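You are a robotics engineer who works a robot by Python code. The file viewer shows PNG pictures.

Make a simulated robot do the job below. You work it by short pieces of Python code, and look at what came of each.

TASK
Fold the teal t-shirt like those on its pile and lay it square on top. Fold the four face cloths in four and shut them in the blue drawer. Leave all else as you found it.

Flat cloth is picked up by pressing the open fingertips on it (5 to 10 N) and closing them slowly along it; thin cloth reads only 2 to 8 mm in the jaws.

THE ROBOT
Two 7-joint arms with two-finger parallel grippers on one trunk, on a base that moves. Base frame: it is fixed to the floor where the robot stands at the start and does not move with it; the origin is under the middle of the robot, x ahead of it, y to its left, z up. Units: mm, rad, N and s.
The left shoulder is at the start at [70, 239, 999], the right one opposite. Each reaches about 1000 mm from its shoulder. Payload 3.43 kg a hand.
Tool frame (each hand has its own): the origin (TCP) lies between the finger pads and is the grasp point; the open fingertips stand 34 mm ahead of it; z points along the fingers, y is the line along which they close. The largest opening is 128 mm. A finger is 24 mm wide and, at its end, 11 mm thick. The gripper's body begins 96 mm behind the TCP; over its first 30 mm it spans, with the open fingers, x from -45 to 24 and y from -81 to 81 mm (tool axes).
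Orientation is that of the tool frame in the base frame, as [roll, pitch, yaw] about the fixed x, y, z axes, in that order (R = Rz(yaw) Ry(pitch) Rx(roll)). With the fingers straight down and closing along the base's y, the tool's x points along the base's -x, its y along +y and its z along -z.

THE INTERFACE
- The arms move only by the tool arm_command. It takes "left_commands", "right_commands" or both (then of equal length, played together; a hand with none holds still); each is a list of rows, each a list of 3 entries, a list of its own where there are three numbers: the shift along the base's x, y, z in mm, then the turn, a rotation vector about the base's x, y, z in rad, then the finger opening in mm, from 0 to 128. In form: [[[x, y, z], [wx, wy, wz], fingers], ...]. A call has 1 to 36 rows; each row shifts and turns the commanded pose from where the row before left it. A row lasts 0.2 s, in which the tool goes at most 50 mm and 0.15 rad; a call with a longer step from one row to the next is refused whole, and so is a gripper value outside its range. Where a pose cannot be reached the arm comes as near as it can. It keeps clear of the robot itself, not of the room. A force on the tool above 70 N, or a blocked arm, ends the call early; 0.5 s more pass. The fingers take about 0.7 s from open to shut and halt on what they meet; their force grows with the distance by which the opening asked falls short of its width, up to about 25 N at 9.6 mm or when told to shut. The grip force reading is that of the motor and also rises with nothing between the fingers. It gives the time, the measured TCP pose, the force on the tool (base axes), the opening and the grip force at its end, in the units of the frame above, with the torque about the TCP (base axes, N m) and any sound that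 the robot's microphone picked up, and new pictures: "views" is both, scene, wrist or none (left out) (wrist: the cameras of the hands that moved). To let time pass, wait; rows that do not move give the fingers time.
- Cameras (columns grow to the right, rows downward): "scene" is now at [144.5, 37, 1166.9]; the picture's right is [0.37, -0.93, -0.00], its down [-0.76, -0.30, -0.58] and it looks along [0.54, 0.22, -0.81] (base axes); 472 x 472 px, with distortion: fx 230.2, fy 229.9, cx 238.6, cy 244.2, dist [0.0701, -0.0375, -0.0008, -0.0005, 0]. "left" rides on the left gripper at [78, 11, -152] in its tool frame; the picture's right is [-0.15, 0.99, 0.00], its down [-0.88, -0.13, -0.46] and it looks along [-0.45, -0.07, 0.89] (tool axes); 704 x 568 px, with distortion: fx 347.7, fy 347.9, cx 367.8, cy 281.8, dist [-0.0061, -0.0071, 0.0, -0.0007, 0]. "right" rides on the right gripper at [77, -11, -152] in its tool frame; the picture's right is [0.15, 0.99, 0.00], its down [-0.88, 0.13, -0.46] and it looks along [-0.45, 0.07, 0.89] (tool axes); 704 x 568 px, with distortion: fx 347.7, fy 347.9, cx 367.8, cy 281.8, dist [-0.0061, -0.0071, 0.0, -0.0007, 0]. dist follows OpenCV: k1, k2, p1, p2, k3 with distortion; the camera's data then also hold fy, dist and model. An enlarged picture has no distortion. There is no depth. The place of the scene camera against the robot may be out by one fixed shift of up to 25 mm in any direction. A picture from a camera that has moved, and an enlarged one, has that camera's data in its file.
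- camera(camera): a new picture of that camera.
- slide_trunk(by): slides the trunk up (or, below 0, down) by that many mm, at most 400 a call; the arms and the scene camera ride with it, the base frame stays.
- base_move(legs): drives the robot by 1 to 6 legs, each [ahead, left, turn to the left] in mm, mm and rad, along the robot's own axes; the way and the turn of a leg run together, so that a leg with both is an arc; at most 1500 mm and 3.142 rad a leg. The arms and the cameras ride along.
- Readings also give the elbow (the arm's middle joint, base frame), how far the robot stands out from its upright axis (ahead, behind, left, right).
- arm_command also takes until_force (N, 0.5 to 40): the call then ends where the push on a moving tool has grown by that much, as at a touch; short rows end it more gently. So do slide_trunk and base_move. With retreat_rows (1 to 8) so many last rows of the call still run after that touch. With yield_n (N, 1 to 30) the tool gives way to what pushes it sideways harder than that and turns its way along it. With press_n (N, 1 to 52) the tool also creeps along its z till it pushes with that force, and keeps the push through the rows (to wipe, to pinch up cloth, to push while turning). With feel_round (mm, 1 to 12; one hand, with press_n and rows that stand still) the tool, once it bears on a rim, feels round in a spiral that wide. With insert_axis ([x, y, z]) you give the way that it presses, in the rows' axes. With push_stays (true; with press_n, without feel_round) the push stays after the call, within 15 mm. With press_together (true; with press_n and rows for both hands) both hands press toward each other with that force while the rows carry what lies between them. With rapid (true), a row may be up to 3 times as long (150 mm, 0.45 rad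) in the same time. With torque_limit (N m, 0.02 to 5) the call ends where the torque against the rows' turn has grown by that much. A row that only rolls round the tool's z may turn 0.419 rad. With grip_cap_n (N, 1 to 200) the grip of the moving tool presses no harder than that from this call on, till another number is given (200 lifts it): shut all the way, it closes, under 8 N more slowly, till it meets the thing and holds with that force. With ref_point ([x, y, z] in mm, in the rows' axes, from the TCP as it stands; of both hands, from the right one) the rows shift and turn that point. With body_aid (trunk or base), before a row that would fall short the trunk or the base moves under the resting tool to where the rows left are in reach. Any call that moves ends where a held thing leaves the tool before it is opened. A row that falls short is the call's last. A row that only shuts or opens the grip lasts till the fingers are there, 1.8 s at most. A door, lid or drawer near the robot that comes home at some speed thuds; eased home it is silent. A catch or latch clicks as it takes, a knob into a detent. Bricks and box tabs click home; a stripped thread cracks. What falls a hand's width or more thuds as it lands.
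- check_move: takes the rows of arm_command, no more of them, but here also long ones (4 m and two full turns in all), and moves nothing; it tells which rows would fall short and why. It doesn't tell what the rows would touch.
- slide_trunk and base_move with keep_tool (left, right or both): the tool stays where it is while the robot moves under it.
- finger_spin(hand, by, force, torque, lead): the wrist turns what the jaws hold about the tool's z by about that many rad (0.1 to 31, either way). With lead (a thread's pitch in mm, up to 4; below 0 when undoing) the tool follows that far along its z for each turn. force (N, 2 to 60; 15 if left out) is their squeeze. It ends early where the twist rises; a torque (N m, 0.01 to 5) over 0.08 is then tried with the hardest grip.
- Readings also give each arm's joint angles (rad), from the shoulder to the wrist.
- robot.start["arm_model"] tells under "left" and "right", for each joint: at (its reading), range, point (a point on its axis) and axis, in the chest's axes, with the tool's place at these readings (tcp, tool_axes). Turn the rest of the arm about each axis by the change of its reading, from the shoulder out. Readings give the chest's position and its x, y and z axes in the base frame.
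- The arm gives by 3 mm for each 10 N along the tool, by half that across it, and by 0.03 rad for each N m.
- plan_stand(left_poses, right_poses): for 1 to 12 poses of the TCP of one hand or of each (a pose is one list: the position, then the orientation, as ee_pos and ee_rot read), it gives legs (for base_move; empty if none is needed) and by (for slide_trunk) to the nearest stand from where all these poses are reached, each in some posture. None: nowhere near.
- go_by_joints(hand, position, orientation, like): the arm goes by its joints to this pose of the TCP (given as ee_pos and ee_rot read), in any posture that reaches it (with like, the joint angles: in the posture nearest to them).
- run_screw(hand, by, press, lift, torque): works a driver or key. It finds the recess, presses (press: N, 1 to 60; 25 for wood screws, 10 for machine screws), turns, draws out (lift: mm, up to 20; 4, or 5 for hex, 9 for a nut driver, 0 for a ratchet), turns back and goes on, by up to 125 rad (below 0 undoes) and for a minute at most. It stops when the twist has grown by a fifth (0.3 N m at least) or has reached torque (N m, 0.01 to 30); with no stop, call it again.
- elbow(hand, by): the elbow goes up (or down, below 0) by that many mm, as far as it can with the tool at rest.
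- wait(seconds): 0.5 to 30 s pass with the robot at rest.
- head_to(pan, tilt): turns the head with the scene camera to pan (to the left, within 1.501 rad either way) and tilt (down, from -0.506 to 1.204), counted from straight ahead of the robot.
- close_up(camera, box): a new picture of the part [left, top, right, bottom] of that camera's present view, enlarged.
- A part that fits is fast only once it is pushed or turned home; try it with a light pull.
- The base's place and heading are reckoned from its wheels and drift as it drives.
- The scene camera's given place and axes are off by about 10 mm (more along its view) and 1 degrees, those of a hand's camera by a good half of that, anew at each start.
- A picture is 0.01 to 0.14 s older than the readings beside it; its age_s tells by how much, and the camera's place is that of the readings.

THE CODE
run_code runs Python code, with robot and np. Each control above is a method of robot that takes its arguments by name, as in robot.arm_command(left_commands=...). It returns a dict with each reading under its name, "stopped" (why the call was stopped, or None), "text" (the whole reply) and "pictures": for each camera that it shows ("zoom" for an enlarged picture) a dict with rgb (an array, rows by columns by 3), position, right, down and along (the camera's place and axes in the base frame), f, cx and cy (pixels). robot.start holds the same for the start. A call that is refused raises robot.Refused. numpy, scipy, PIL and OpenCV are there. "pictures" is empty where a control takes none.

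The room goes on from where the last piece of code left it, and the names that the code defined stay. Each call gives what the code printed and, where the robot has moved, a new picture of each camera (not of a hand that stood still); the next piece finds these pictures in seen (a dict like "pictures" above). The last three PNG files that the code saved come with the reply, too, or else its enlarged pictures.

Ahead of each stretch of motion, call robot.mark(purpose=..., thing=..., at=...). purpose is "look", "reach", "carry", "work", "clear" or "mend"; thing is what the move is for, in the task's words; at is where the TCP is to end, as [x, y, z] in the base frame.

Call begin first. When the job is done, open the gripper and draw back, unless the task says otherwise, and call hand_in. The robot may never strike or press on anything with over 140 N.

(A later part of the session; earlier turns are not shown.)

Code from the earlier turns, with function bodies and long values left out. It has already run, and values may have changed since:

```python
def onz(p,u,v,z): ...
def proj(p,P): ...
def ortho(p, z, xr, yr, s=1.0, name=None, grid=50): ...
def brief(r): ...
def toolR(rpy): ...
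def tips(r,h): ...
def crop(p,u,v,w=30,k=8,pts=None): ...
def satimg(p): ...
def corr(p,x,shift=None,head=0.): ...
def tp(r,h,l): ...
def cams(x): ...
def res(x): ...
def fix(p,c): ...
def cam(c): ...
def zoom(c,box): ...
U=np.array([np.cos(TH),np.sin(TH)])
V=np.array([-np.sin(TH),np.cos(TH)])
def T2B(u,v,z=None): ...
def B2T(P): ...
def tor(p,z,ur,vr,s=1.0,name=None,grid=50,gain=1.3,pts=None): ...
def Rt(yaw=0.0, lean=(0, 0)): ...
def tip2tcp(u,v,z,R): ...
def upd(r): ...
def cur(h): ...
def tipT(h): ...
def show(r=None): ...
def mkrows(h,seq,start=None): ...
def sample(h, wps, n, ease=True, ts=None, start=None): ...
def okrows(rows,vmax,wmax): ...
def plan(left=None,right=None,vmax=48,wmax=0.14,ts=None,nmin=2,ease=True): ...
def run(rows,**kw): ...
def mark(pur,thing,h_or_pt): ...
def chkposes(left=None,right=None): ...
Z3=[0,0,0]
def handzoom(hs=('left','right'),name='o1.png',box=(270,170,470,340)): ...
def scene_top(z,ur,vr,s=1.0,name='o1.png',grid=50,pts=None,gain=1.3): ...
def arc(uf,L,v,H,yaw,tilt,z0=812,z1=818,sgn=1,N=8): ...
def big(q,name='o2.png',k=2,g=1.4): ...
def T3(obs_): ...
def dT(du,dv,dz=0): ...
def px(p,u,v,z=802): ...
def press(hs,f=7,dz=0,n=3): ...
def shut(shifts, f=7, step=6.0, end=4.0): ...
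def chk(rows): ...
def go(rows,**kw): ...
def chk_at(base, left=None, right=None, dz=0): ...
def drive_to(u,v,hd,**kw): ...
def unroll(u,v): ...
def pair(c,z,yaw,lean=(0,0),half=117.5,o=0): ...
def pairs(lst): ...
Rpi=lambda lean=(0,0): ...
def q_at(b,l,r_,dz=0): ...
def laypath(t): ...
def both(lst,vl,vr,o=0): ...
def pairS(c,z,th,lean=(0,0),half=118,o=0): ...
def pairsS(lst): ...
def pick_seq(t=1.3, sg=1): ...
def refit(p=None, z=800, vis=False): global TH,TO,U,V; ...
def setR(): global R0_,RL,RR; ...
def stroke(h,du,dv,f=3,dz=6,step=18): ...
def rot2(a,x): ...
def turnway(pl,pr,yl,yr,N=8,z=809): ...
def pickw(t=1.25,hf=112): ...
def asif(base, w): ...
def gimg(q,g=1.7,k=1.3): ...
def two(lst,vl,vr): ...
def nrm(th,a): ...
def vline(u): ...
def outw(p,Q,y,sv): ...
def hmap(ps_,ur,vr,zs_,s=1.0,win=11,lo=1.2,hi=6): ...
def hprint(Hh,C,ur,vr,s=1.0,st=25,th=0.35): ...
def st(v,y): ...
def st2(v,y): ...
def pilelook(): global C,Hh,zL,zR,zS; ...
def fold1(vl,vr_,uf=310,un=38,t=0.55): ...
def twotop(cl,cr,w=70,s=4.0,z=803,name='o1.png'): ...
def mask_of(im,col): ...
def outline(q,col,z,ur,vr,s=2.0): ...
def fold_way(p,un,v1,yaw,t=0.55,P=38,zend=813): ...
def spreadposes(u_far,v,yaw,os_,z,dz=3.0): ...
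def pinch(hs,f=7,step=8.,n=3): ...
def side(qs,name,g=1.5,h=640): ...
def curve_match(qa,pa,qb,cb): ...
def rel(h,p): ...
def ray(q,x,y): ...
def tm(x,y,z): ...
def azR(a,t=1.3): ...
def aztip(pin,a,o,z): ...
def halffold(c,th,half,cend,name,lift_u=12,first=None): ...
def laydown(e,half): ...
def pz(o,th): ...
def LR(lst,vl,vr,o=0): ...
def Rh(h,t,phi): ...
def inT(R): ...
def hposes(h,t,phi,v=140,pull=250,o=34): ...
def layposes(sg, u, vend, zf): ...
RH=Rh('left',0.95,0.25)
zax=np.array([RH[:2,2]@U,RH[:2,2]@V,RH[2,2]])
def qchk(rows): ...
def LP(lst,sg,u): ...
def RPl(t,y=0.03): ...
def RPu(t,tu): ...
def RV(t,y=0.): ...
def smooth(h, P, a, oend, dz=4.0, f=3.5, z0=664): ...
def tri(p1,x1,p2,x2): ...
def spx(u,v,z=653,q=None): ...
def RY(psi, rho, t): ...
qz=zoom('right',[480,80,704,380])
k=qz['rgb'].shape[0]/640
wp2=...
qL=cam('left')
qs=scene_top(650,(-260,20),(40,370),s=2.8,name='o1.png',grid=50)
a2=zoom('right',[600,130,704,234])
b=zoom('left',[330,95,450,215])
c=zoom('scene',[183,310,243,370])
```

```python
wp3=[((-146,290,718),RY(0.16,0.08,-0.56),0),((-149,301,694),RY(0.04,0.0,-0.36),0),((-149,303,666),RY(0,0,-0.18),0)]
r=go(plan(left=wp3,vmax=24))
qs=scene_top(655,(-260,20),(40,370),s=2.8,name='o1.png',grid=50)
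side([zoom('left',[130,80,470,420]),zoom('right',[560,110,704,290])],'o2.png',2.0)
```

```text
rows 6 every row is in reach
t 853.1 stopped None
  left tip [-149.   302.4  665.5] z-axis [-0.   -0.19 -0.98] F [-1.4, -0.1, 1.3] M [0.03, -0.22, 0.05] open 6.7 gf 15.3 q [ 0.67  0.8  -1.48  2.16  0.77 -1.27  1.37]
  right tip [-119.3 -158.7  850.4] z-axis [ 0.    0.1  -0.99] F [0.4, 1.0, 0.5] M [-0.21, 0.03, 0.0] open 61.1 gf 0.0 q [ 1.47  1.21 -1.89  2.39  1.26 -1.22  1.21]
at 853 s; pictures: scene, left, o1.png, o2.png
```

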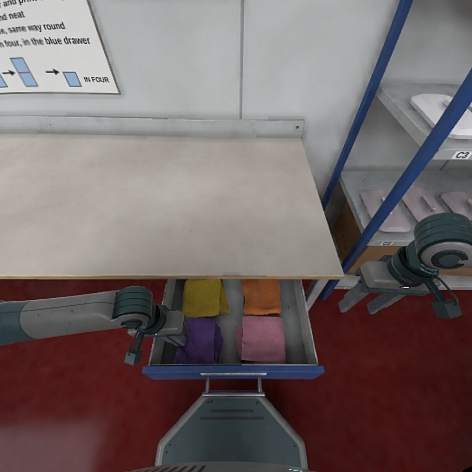

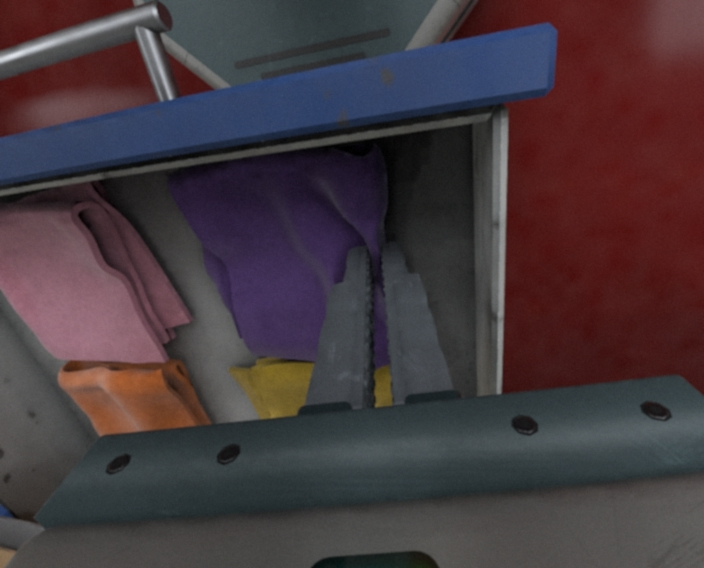

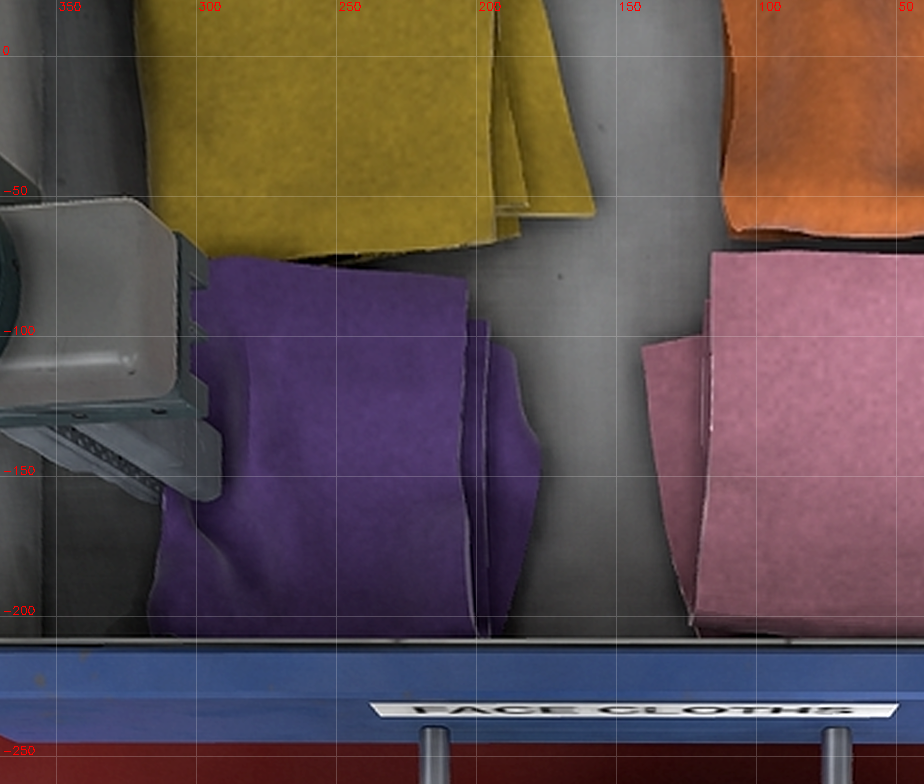

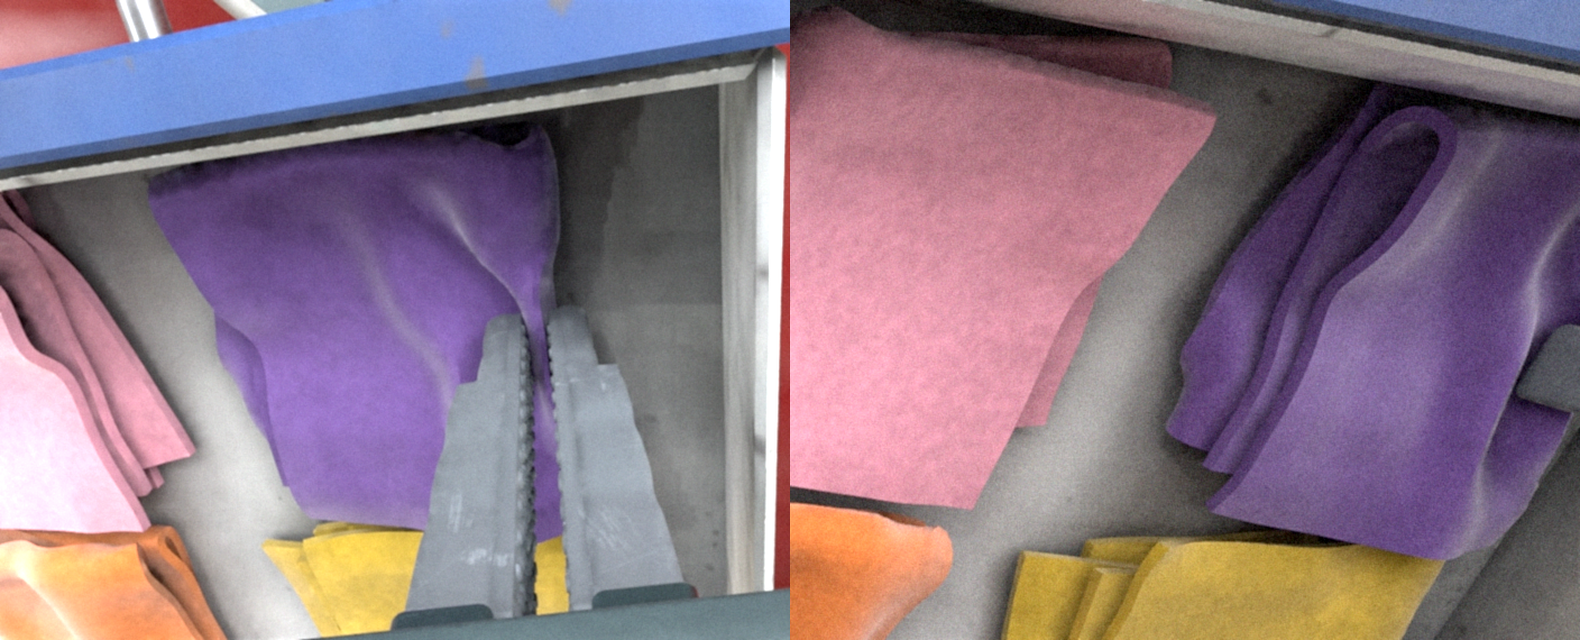

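```python
a=zoom('right',[630,190,690,265]); c=zoom('scene',[205,312,235,342])
side([a,c],'o1.png',2.6,h=700)
```

```text
at 853 s; pictures: o1.png
```

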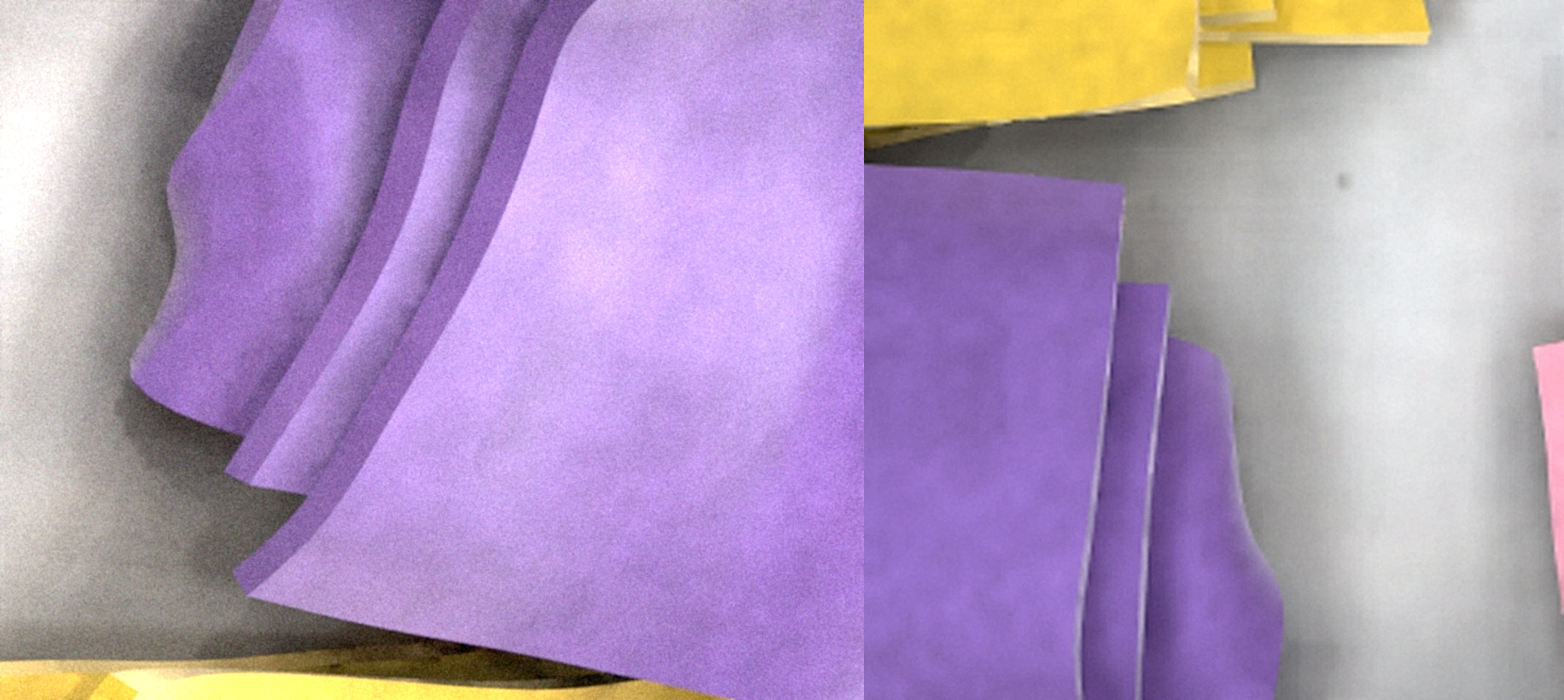

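```python
mark('clear','purple face cloth',(-149,290,730))
r=go(plan(left=[((-149,303,664),Rt(0,(0,-0.15)),16),((-149,303,672),Rt(0,(0,-0.1)),26),((-149,298,700),Rt(0,(0,-0.1)),30),((-151,290,735),Rt(0,(0.05,-0.12)),34)],vmax=22))
qs=scene_top(660,(-260,90),(-80,370),s=2.2,name='o1.png',grid=50)
side([zoom('left',[130,80,470,420]),zoom('right',[560,110,704,290])],'o2.png',2.0)
```

```text
rows 6 every row is in reach
t 854.7 stopped None
  left tip [-151.5  290.5  734.6] z-axis [ 0.05 -0.11 -0.99] F [-0.5, -0.1, 0.4] M [0.01, -0.07, -0.01] open 32.8 gf 0.1 q [ 0.75  0.75 -1.47  2.34  0.78 -1.52  1.53]
  right tip [-119.4 -158.8  850.3] z-axis [ 0.    0.1  -0.99] F [0.3, 1.0, 0.5] M [-0.2, 0.03, -0.01] open 61.1 gf 0.1 q [ 1.46  1.21 -1.89  2.39  1.26 -1.22  1.21]
at 855 s; pictures: scene, left, o1.png, o2.png
```

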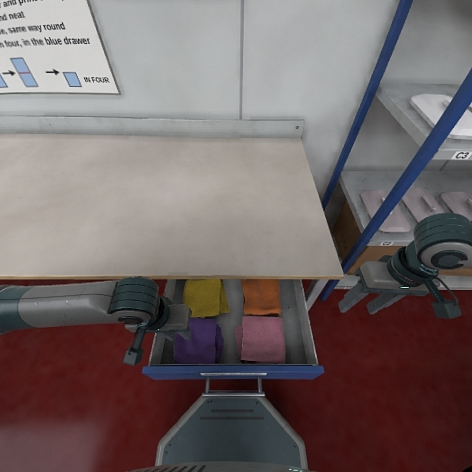

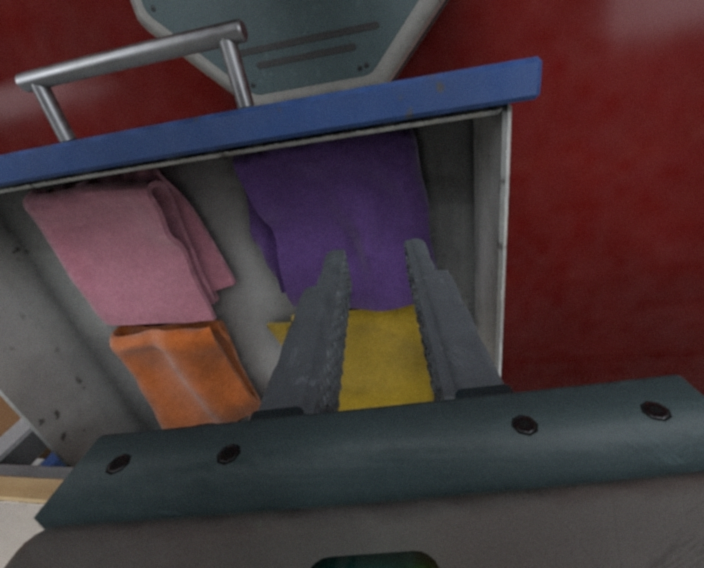

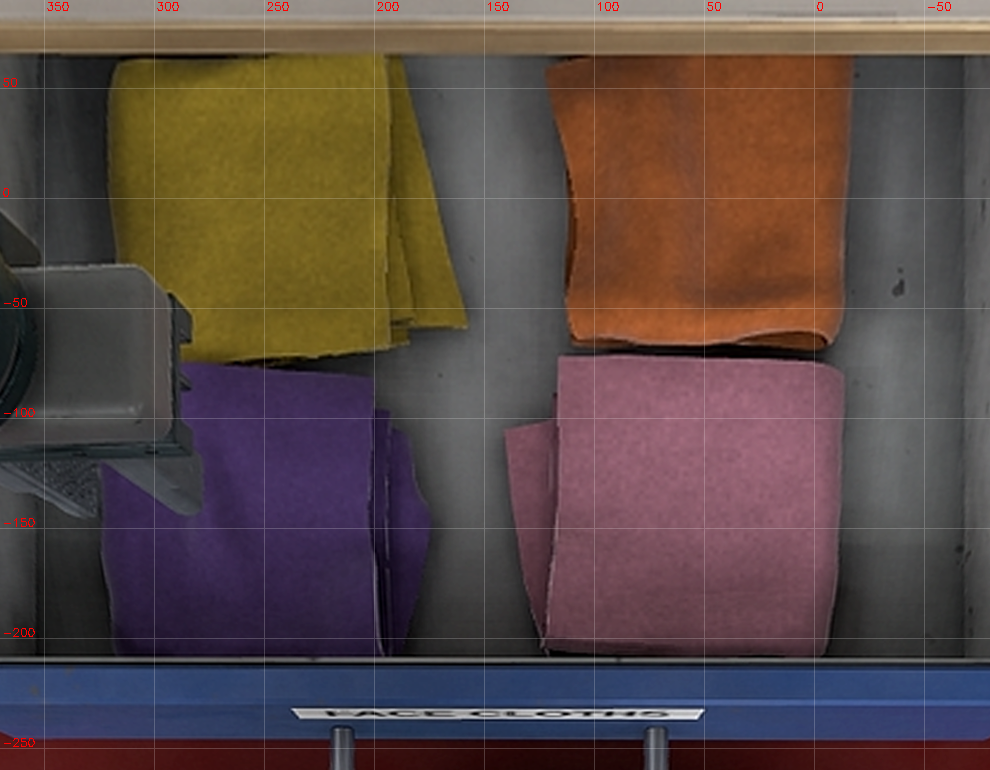

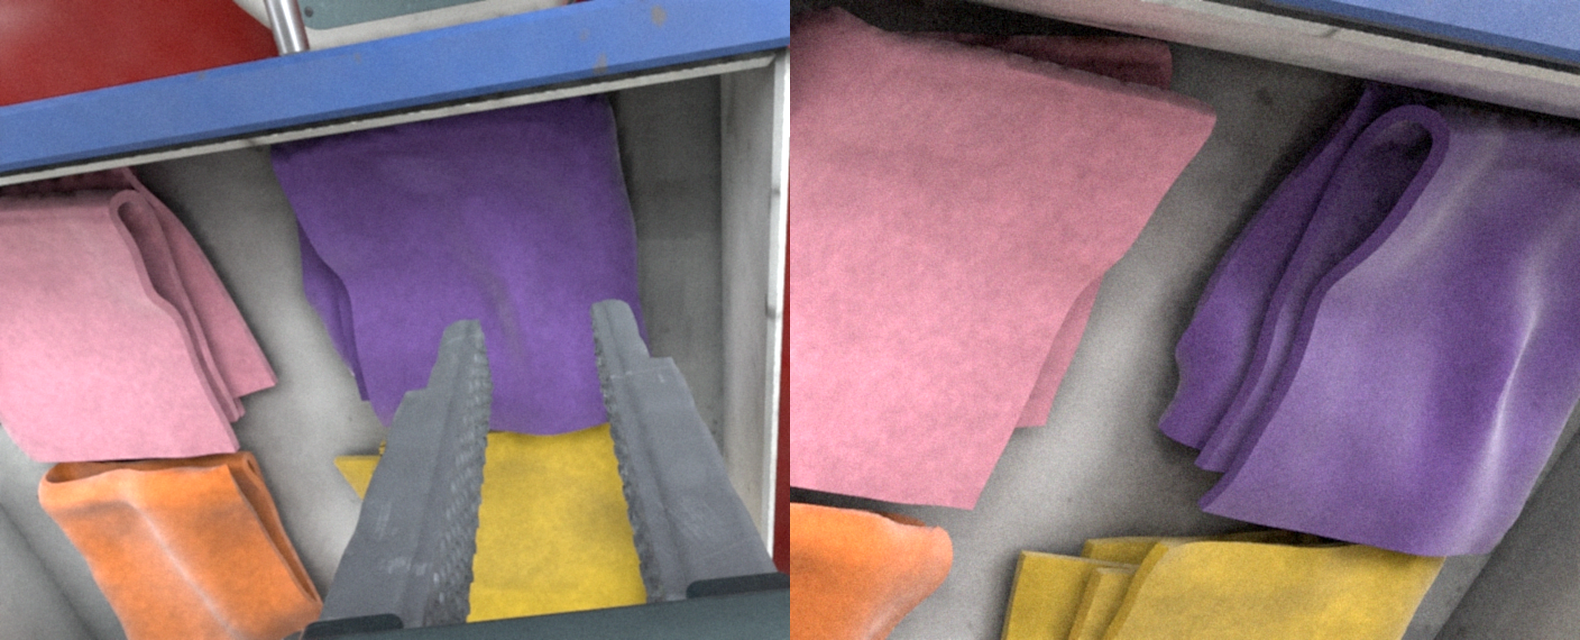

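```python
s1=zoom('scene',[165,305,235,375]); l1=zoom('left',[220,110,450,340]); r1=zoom('right',[600,130,704,270])
ur=(-225,-60);vr=(165,335)
Hh,C=hmap([s1,l1],ur,vr,np.arange(640,705,1.0),s=1.5,win=7)
hprint(Hh-644,C,ur,vr,1.5,st=12,th=0.3)
s2=zoom('scene',[228,275,300,372]); l2=zoom('left',[10,160,290,440]); r2=zoom('right',[440,100,660,360])
ur=(-225,75);vr=(-25,150)
Hh,C=hmap([s2,l2,r2],ur,vr,np.arange(640,705,1.0),s=1.5,win=7)
hprint(Hh-644,C,ur,vr,1.5,st=14,th=0.3)
side([l1,l2],'o1.png',2.0,h=600); big(r2,'o2.png',1.4,1.9)
```

```text
u|v  329  317  305  293  281  269  257  245  233  221  209  197  185  173
   -66    .    5    .    .   10   27   25    .    .    .    .    .    6    5
   -78    .   46   48    .   26   27   26    .    .    .    .   39   37    7
   -90    2    9    .    .    .   29   27    .    .    .    .   43   38   11
  -102    .    .    .    .    .    .    .    .    .    .   26   26   26   -4
  -114   49    .    .    .    .   24   24    .    .   28   27   27   14    0
  -126   52    4    4    .   23   26   24   24   13   27   26   26    .    2
  -138   12   15   16   23   25   27   25   22   22   23   24   24    .   53
  -150   19   23   22   23   25   28   25   21   20   23   22   22   33   51
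  -162   23   22   24   23   23   25   22   20   21   23   23   25   30   -2
  -174   21   20   23   25   25   23   22   20   20   26   28   29   27    1
  -186   20   20   23   31   25   25   22   23   24   28   31   31   31    8
  -198    .   -4   -4   55   59   59   -2   -2   -2   -3   -3    .    .    .
  -210   -2   -4   59   59   59   59   -2   -2   -2   -3   -3   -3   -3    .
  -222    .   59   59   59   59   59    .    .    .    .    .    .    .    .
   u|v  143  129  115  101   87   73   59   45   31   17    3  -11
    68   -2    .   44   45   -2    .    .    .   -4   -2    .    .
    54   50   50   47   47   48   50   51   -2   -3   -2    .   51
    40   55   55   56   11   46   55   56   55   55   56   55   -2
    26    .   17   16   16   17   14   22    .    .   22   24   39
    12    5    9   15   12   12   43    .   33    .    .   26   39
    -2    2    8   14   13   43   43   35   16   19   -4   26   40
   -16    2    9   15   14   14   45   26   24   20   19    .   40
   -30   52   51   17   16   15   46   26   25   23   22   28   40
   -44   -4   -4   58   17   18   25   20   31   29   28   25   23
   -58   -3   52   24   23   20   19   23   16   38   32   23   22
   -72   -3   18   19   19   20   18   19   18   40   17   17    .
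   -86    2   19   19   19   20   20   19   18   19   21   17   14
  -100    4   12   20   21   21   20   21   20   21   23   23   15
  -114    4   -2   21   21   19   19   18   18   19   21   23   16
  -128    4   -1   20   21   18   18   18   18   18   27   24   17
  -142    5    2   20   21   18   18   18   18   18   19   25    8
  -156   41   42   58   26   20   18   18   18   18   21   22   17
  -170   44   45   31   30   23   20   19   19   20   25   20   19
  -184    4   32   33   33   26   26   22   21   21   26   21   21
  -198    .   35   34   29   29   33   33   36   35   32   25   21
  -212   34   57   57   57   56   37   52   10   32   32    .    .
at 855 s; pictures: o1.png, o2.png
```

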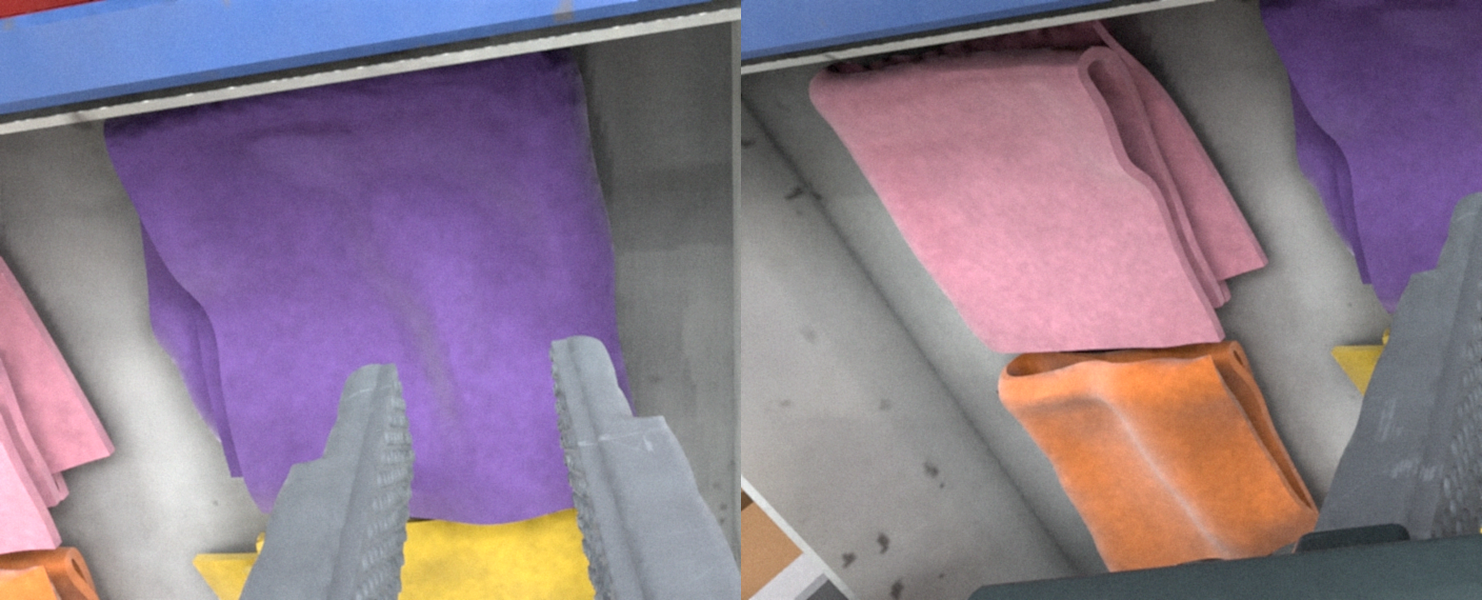

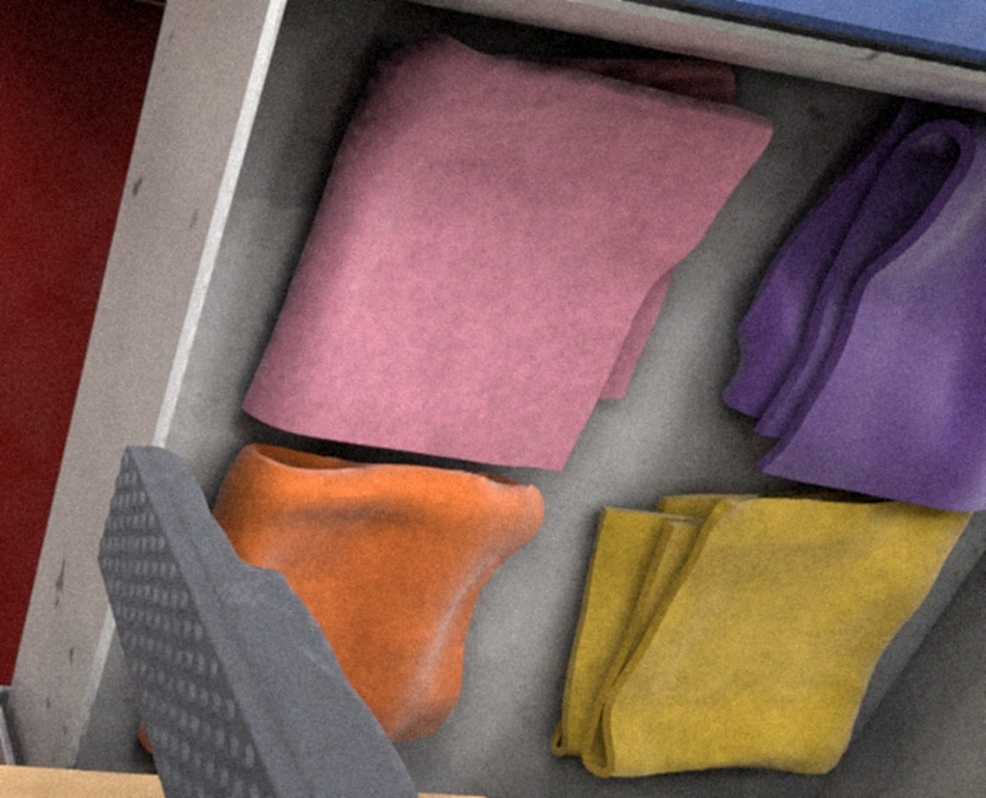

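```python
print(RH.round(3), zax)
sb=scene_top(676.5,(-330,-200),(40,250),s=4,name='o1.png',grid=25)
lb=zoom('left',[0,0,270,160]); tor(lb,676.5,(-330,-200),(40,250),4,'o2.png',25,1.2)
zT=np.array([RH[:2,2]@U,RH[:2,2]@V,RH[2,2]]);print(zT)
tipO=np.array([-269.7,137.5,666.])
wpA=[((-165,262,785),Rt(0,(0.25,-0.15)),34),((-215,190,800),Rh('left',0.8,0.45),34),((-292,145,778),Rh('left',1.15,0.45),34),(tuple(tipO-42*zT+[0,0,8]),RH,34),(tuple(tipO),RH,30)]
rows=plan(left=wpA,vmax=42); print(qchk(rows))
```

```text
[[-0.002  0.569  0.822]
 [ 0.99   0.12  -0.08 ]
 [-0.144  0.813 -0.564]] [ 0.788 -0.247 -0.564]
[ 0.788 -0.247 -0.564]
(False, 'rows 26 left hand would fall short: row 3, 4, 5, 6, 7, 8, 9, 10, 11, 12, 13, 14, 15, 16, 18 (row 3: joint 4 at its end (1 is at the shoulder); short by 12.0 mm and 0.07 rad; another posture of the arm reaches the last pose; with b')
at 855 s; pictures: scene, o1.png, o2.png
```

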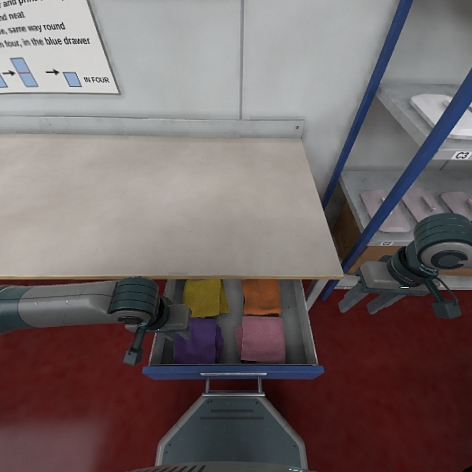

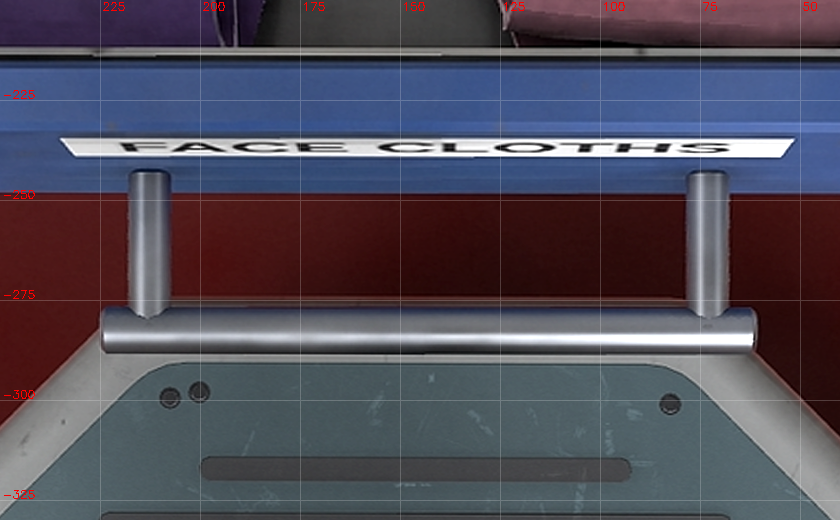

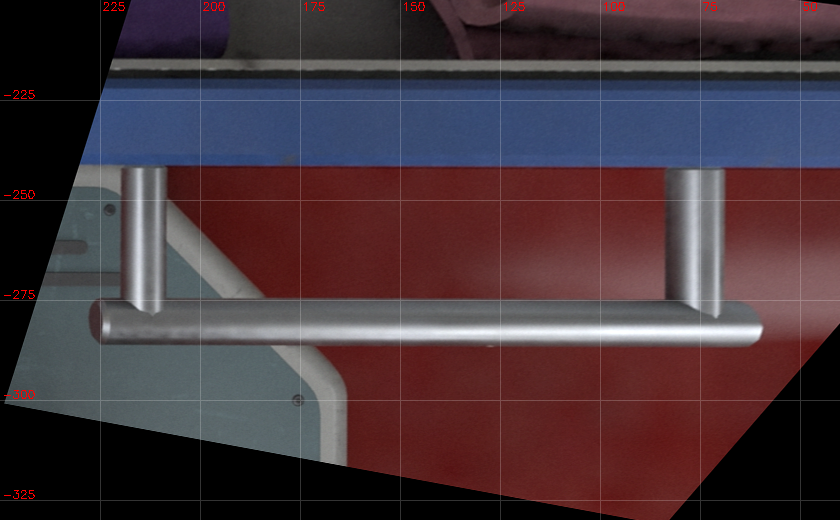

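```python
tipO=np.array([-269.3,138,666.])
cands={}
for i,(p1,R1) in enumerate([((-140,225,760),Rt(-0.55,(0.2,-0.1))),((-130,200,770),Rt(-0.8,(0.3,-0.12))),((-150,200,760),Rt(-0.8,(0.35,-0.2))),((-110,200,780),Rt(-0.8,(0.3,-0.12)))]):
  for j,(p2,R2) in enumerate([((-190,130,785),Rh('left',0.8,0.45)),((-195,135,778),Rh('left',0.85,0.45)),((-190,120,790),Rh('left',0.8,0.4))]):
    wpA=[(p1,R1,34),(p2,R2,34),((-288,130,776),Rh('left',1.15,0.45),34),(tuple(tipO-36*zT+[0,0,6]),RH,34),(tuple(tipO),RH,30)]
    rows=plan(left=wpA,vmax=42); ok=qchk(rows); print(i,j,ok[1][:150].strip()); cands[i,j]=(wpA,ok[0])
```

```text
0 0 rows 27 every row is in reach
0 1 rows 27 every row is in reach
0 2 rows 26 every row is in reach
1 0 rows 26 every row is in reach
1 1 rows 27 every row is in reach
1 2 rows 26 every row is in reach
2 0 rows 27 every row is in reach
2 1 rows 27 every row is in reach
2 2 rows 27 every row is in reach
3 0 rows 26 every row is in reach
3 1 rows 27 every row is in reach
3 2 rows 26 every row is in reach
at 855 s; pictures: scene
```

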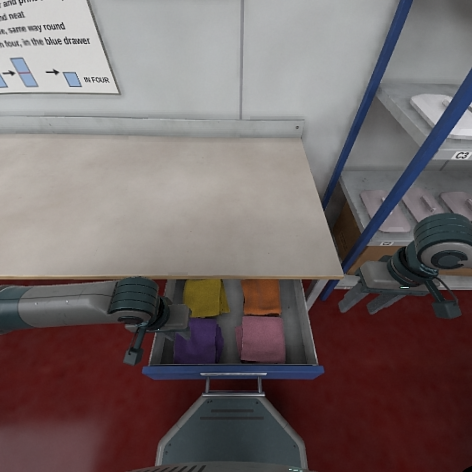

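```python
def handpts(o):
    P=[]
    for s in(-1,1):
        for z,t in((34,11),(0,16),(-40,22),(-96,28)):
            for x in(-12,12):
                for y in(o/2,o/2+t): P.append((x,s*y,z))
    for z in(-96,-126,-170):
        for x in(-45,24):
            for y in np.linspace(-81,81,7): P.append((x,y,z))
    for d in np.array(np.meshgrid([-25,25],[-25,25],[-25,25])).reshape(3,-1).T: P.append(tuple(np.array([78,11,-152])+d))
    return np.array(P,float)
def boxd(Q,lo,hi):
    d=np.maximum(np.maximum(np.array(lo)-Q,Q-np.array(hi)),0);return np.linalg.norm(d,axis=1).min()
wpA=cands[0,0][0]
seq=sample('left',wpA,60,True,None)
out=[]
for p,R,o in seq:
    Q=np.array([np.append(B2T(x)[:2],x[2]) for x in (p+handpts(o)@R.T)])
    tip=p+34*R[:,2]
    out.append((*np.round(B2T(tip)[:2]),round(tip[2]),round(boxd(Q,(-243,-92,610),(-222,378,745))),round(boxd(Q,(-229,358,640),(100,370,741))),round(boxd(Q,(0,-500,770),(700,1200,800)))))
for x in out[::3]: print([int(t) for t in x])
```

```text
[-150, 287, 736, 59, 42, 125]
[-147, 275, 741, 59, 54, 123]
[-144, 262, 746, 60, 66, 122]
[-142, 248, 752, 60, 80, 123]
[-140, 234, 757, 59, 95, 118]
[-140, 221, 761, 58, 109, 115]
[-141, 207, 765, 56, 124, 115]
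[-143, 192, 769, 54, 141, 116]
[-147, 177, 773, 51, 156, 120]
[-152, 163, 777, 47, 156, 125]
[-158, 151, 780, 43, 153, 133]
[-166, 141, 783, 38, 147, 143]
[-176, 134, 784, 32, 140, 152]
[-186, 130, 785, 25, 132, 163]
[-212, 130, 784, 14, 135, 190]
[-265, 130, 781, 31, 164, 246]
[-290, 130, 773, 50, 184, 273]
[-295, 139, 738, 38, 185, 278]
[-298, 147, 698, 36, 179, 284]
[-286, 144, 676, 25, 166, 278]
at 855 s; pictures: none, as the robot has not moved
```

```python
wpA=[((-140,225,762),Rt(-0.55,(0.2,-0.1)),34),((-190,130,794),Rh('left',0.8,0.45),34),((-288,130,778),Rh('left',1.15,0.45),34),(tuple(tipO-36*zT+[0,0,4]),RH,34),(tuple(tipO),RH,30)]
rows=plan(left=wpA,vmax=42)
mark('reach','blue drawer',tuple(tipO))
r=go(rows)
qs=scene_top(660,(-320,90),(-80,370),s=2.0,name='o1.png',grid=50)
```

```text
rows 27 every row is in reach
t 860.7 stopped None
  left tip [-269.8  137.3  666. ] z-axis [ 0.79 -0.25 -0.56] F [-1.1, 1.5, 2.4] M [-0.18, 0.29, -0.13] open 29.8 gf 0.1 q [ 0.2   0.38 -1.96  2.02 -0.92 -1.63  0.19]
  right tip [-119.4 -159.1  850.3] z-axis [ 0.    0.1  -0.99] F [-0.2, 0.8, 0.3] M [-0.15, -0.08, -0.02] open 61.1 gf 0.1 q [ 1.46  1.21 -1.89  2.38  1.26 -1.22  1.21]
at 861 s; pictures: scene, left, o1.png
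```

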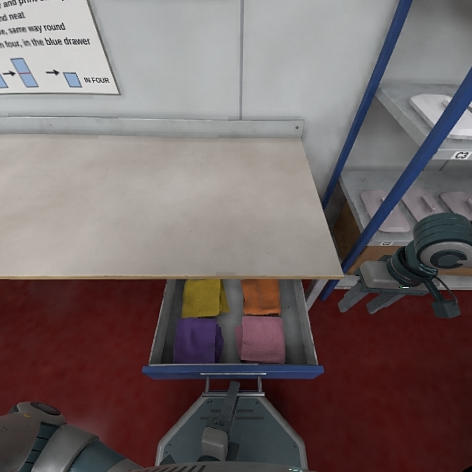

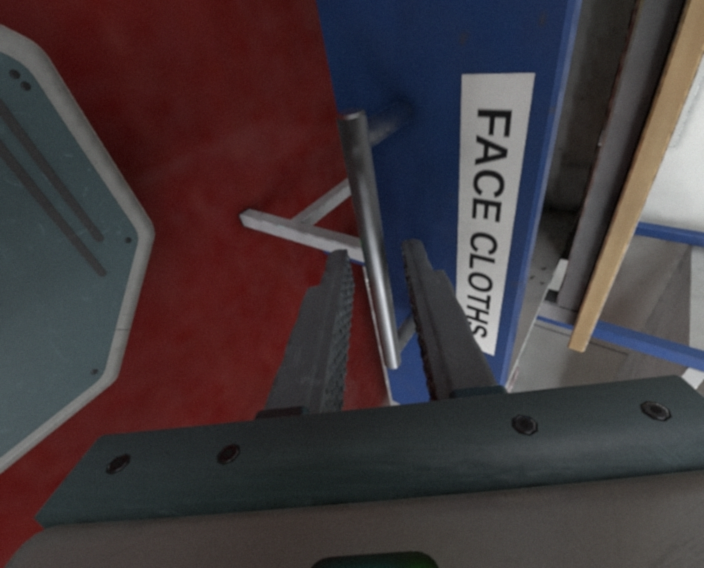

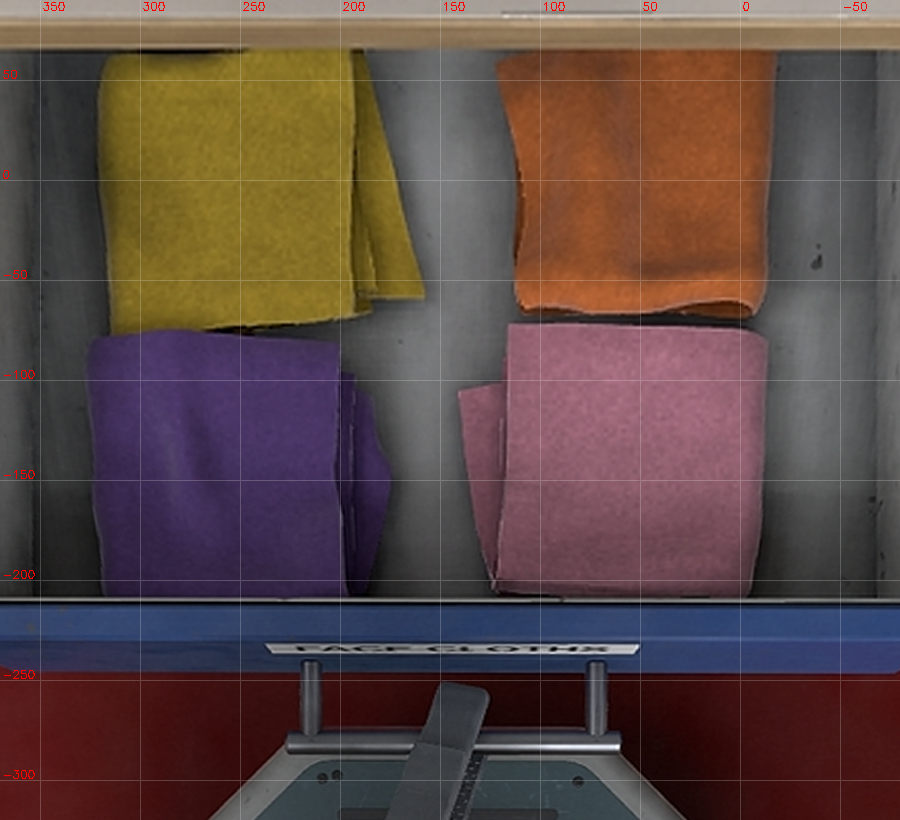

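```python
mark('work','blue drawer',(-8.9,137,666))
r=run({'left':[[Z3,Z3,0]]})
t0=tipT('left')
rows=plan(left=[((-24,t0[1]-0.4,t0[2]),RH,0)],vmax=26)
print(qchk(rows))
r=run(rows,yield_n=8)
if not r['stopped']:
    r=run({'left':[[list(map(float,dT(2.5,0))),Z3,0]]*10},until_force=14)
print(r['text'][:900])
```

```text
t 861.3 stopped None
  left tip [-269.8  137.2  666.1] z-axis [ 0.78 -0.25 -0.57] F [-1.8, -0.1, 2.0] M [-0.21, 0.25, -0.13] open 11.3 gf 24.6 q [ 0.2   0.38 -1.96  2.02 -0.92 -1.63  0.19]
  right tip [-119.5 -159.3  850.2] z-axis [ 0.    0.1  -0.99] F [0.2, 0.6, 0.5] M [-0.11, -0.01, -0.02] open 61.1 gf 0.1 q [ 1.46  1.21 -1.89  2.38  1.26 -1.22  1.21]
(True, 'rows 12 every row is in reach\n')
t 864.3 stopped None
  left tip [-26.1 136.6 665.9] z-axis [ 0.78 -0.25 -0.57] F [-6.1, 1.8, 2.3] M [-0.22, 0.39, -0.32] open 11.3 gf 24.6 q [ 0.5   0.42 -1.66  1.9  -0.51 -1.27  0.12]
  right tip [-119.4 -159.2  850.3] z-axis [ 0.    0.1  -0.99] F [0.2, 0.5, 0.5] M [-0.1, 0.01, -0.02] open 61.1 gf 0.1 q [ 1.46  1.21 -1.89  2.38  1.26 -1.22  1.21]
t 866.7 stopped None
  left tip [ -9.  136.7 665.9] z-axis [ 0.78 -0.25 -0.57] F [-19.0, 0.1, 3.3] M [-0.13, 0.34, -0.18] open 11.3 gf 24.9 q [ 0.52  0.42 -1.64  1.87 -0.47 -1.24  0.11]
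  right tip [-120.2 -158.9  850.7] z-axis [ 0.    0.1  -0.99] F [0.3, 0.9, 0.4] M [-0.19, 0.02, -0.01] open 61.1 gf 0.0 q [ 1.46  1.21 -1.89  2.38  1.26 -1.22  1.21]
clock: 866.7
left_ee_pos: [509.8, 205.7, 685.4]
left_ee_rot: [2.189, 0.147, 1.571]
left_contact_force: [-19.0, 0.1, 3.3]
left_moment: [-0.13, 0.34, -0.18]
left_opening: 11.3
left_grasp_force: 24.9
left_joint angles: [0.524, 0.419, -1.639, 1.873, -0.471, -1.243, 0.113]
left_elbow: [234.0, 546.0, 894.0]
right_ee_pos: [490.1, -112.7, 884.5]
right_ee_rot: [3.04, 0.002, -2.936]
right_contact_force: [0.3, 0.9, 0.4]
right_moment: [-0.19, 0.02, -0.01]
right_opening: 61.1
right_grasp_force: 0.0
right_joint angles: [1.464, 1.208, -1.892, 2.382, 1.265, -1.218, 1.211]
right_elbow: [417.0, -451.0, 1216.0]
left joints allow a turn about the tool's z of: [4.014, -3.665]
trunk travel left (down, up): [-726.0, 214.0]
robot x, y, heading: [44.1, 117.9, 0.199]
stands out: [510.0, 300.0, 450.0, 700.0]
chest position: [48.2, 114.6, 1245.4]
chest axes: [[0.9795, 0.2016, -0.0009], [-0.2016, 0.9795, 0.001], [0.
at 867 s; pictures: scene, left
```

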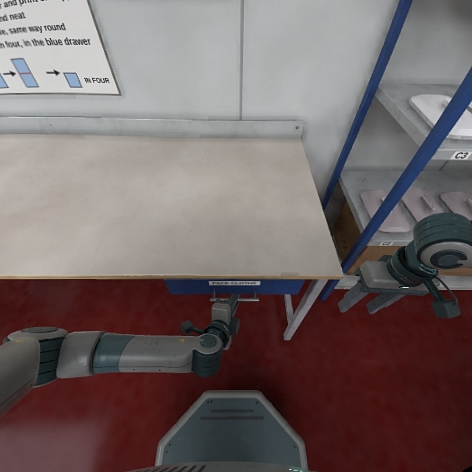

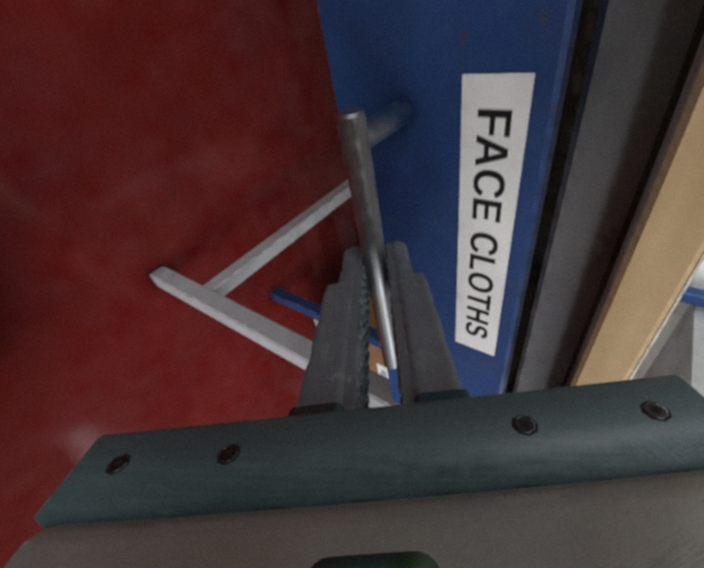

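```python
endp=np.array([-9,137,666.])-125*zT+[0,10,12]
mark('clear','blue drawer',tuple(endp))
zb=RH[:,2]
rows={'left':[[list(map(float,-zb*5)),Z3,26],[list(map(float,-zb*12)),Z3,34],[list(map(float,-zb*26)),Z3,40],[list(map(float,-zb*34+dT(0,4,4))),Z3,50],[list(map(float,-zb*32+dT(0,4,5))),Z3,60],[list(map(float,-zb*16+dT(0,2,3))),Z3,60]]}
r=go(rows)
lb=zoom('left',[250,60,620,430]); big(lb,'o2.png',1.3,1.4)
scene_top(676.5,(-80,60),(-110,400),s=2.2,name='o1.png',grid=25)
```

```text
rows 6 every row is in reach
t 868.3 stopped None
  left tip [-97.4 178.2 748.2] z-axis [ 0.79 -0.24 -0.57] F [-0.6, 2.3, 2.2] M [-0.23, 0.31, -0.26] open 60.3 gf 0.1 q [ 0.46  0.53 -1.7   2.26 -0.57 -1.52  0.01]
  right tip [-119.4 -159.1  850.2] z-axis [ 0.    0.1  -0.99] F [0.4, 0.8, 0.4] M [-0.14, 0.05, 0.01] open 61.1 gf 0.0 q [ 1.46  1.21 -1.89  2.38  1.26 -1.22  1.21]
at 868 s; pictures: scene, left, o2.png, o1.png
```

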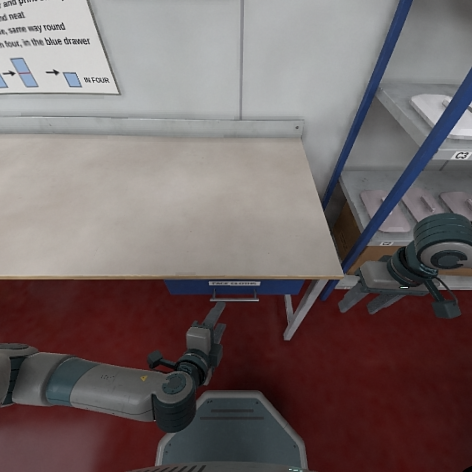

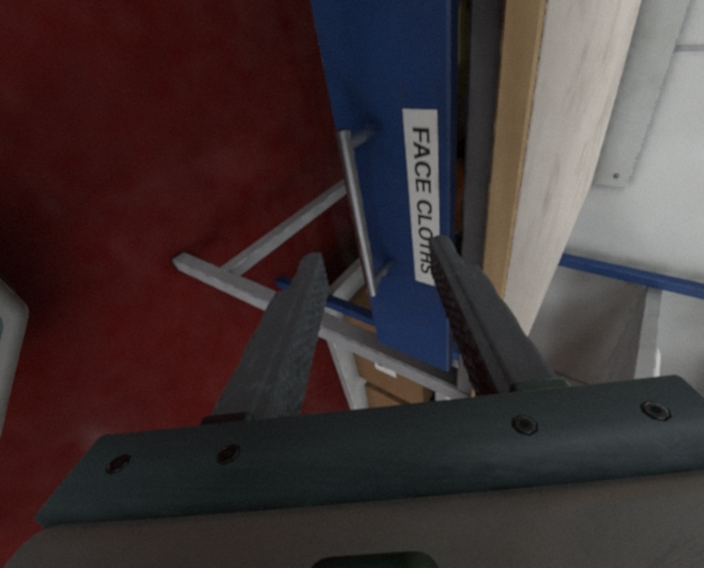

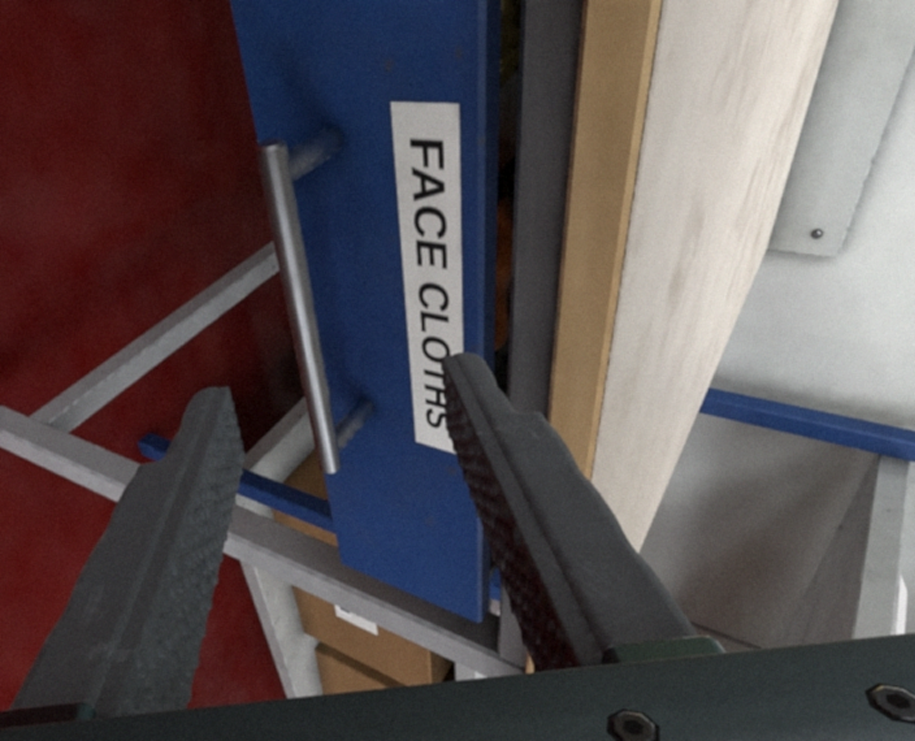

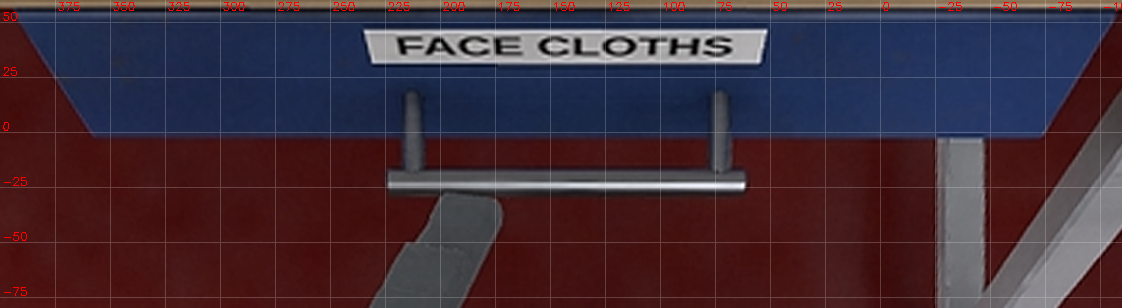

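```python
robot.mark(purpose='look',thing='teal t-shirt on its pile',at=[float(round(a)) for a in T2B(*tipT('left'))])
r=robot.head_to(pan=0.8,tilt=0.62)
p=r['pictures']['scene']
m=mask_of(p['rgb'],'teal') if 'mask_of' in globals() else None
big(p,'o1.png',2,1.2)
```

```text
Traceback (most recent call last):
  File "code293", line 4, in <module>
    m=mask_of(p['rgb'],'teal') if 'mask_of' in globals() else None
      ~~~~~~~^^^^^^^^^^^^^^^^^
  File "code129", line 3, in mask_of
    m={'yellow':(h>=19)&(h<=33)&(s>120)&(v>50),'orange':(h>=7)&(h<=17)&(s>130)&(v>85),'purple':(h>=122)&(h<=145)&(s>60),'pink':((h>=155)&(h<=177))&(s>50)&(v>85)}[col]
      ~~~~~~~~~~~~~~~~~~~~~~~~~~~~~~~~~~~~~~~~~~~~~~~~~~~~~~~~~~~~~~~~~~~~~~~~~~~~~~~~~~~~~~~~~~~~~~~~~~~~~~~~~~~~~~~~~~~~~~~~~~~~~~~~~~~~~~~~~~~~~~~~~~~~~~~~~~~^^^^^
KeyError: 'teal'
at 870 s; pictures: scene
```

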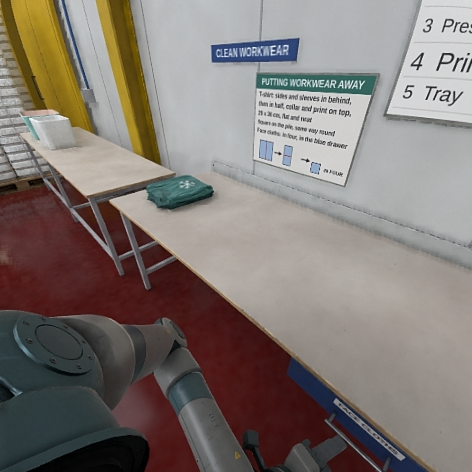

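```python
z=zoom('scene',[135,148,225,238]); big(z,'o1.png',2,1.5)
```

```text
at 870 s; pictures: o1.png
```

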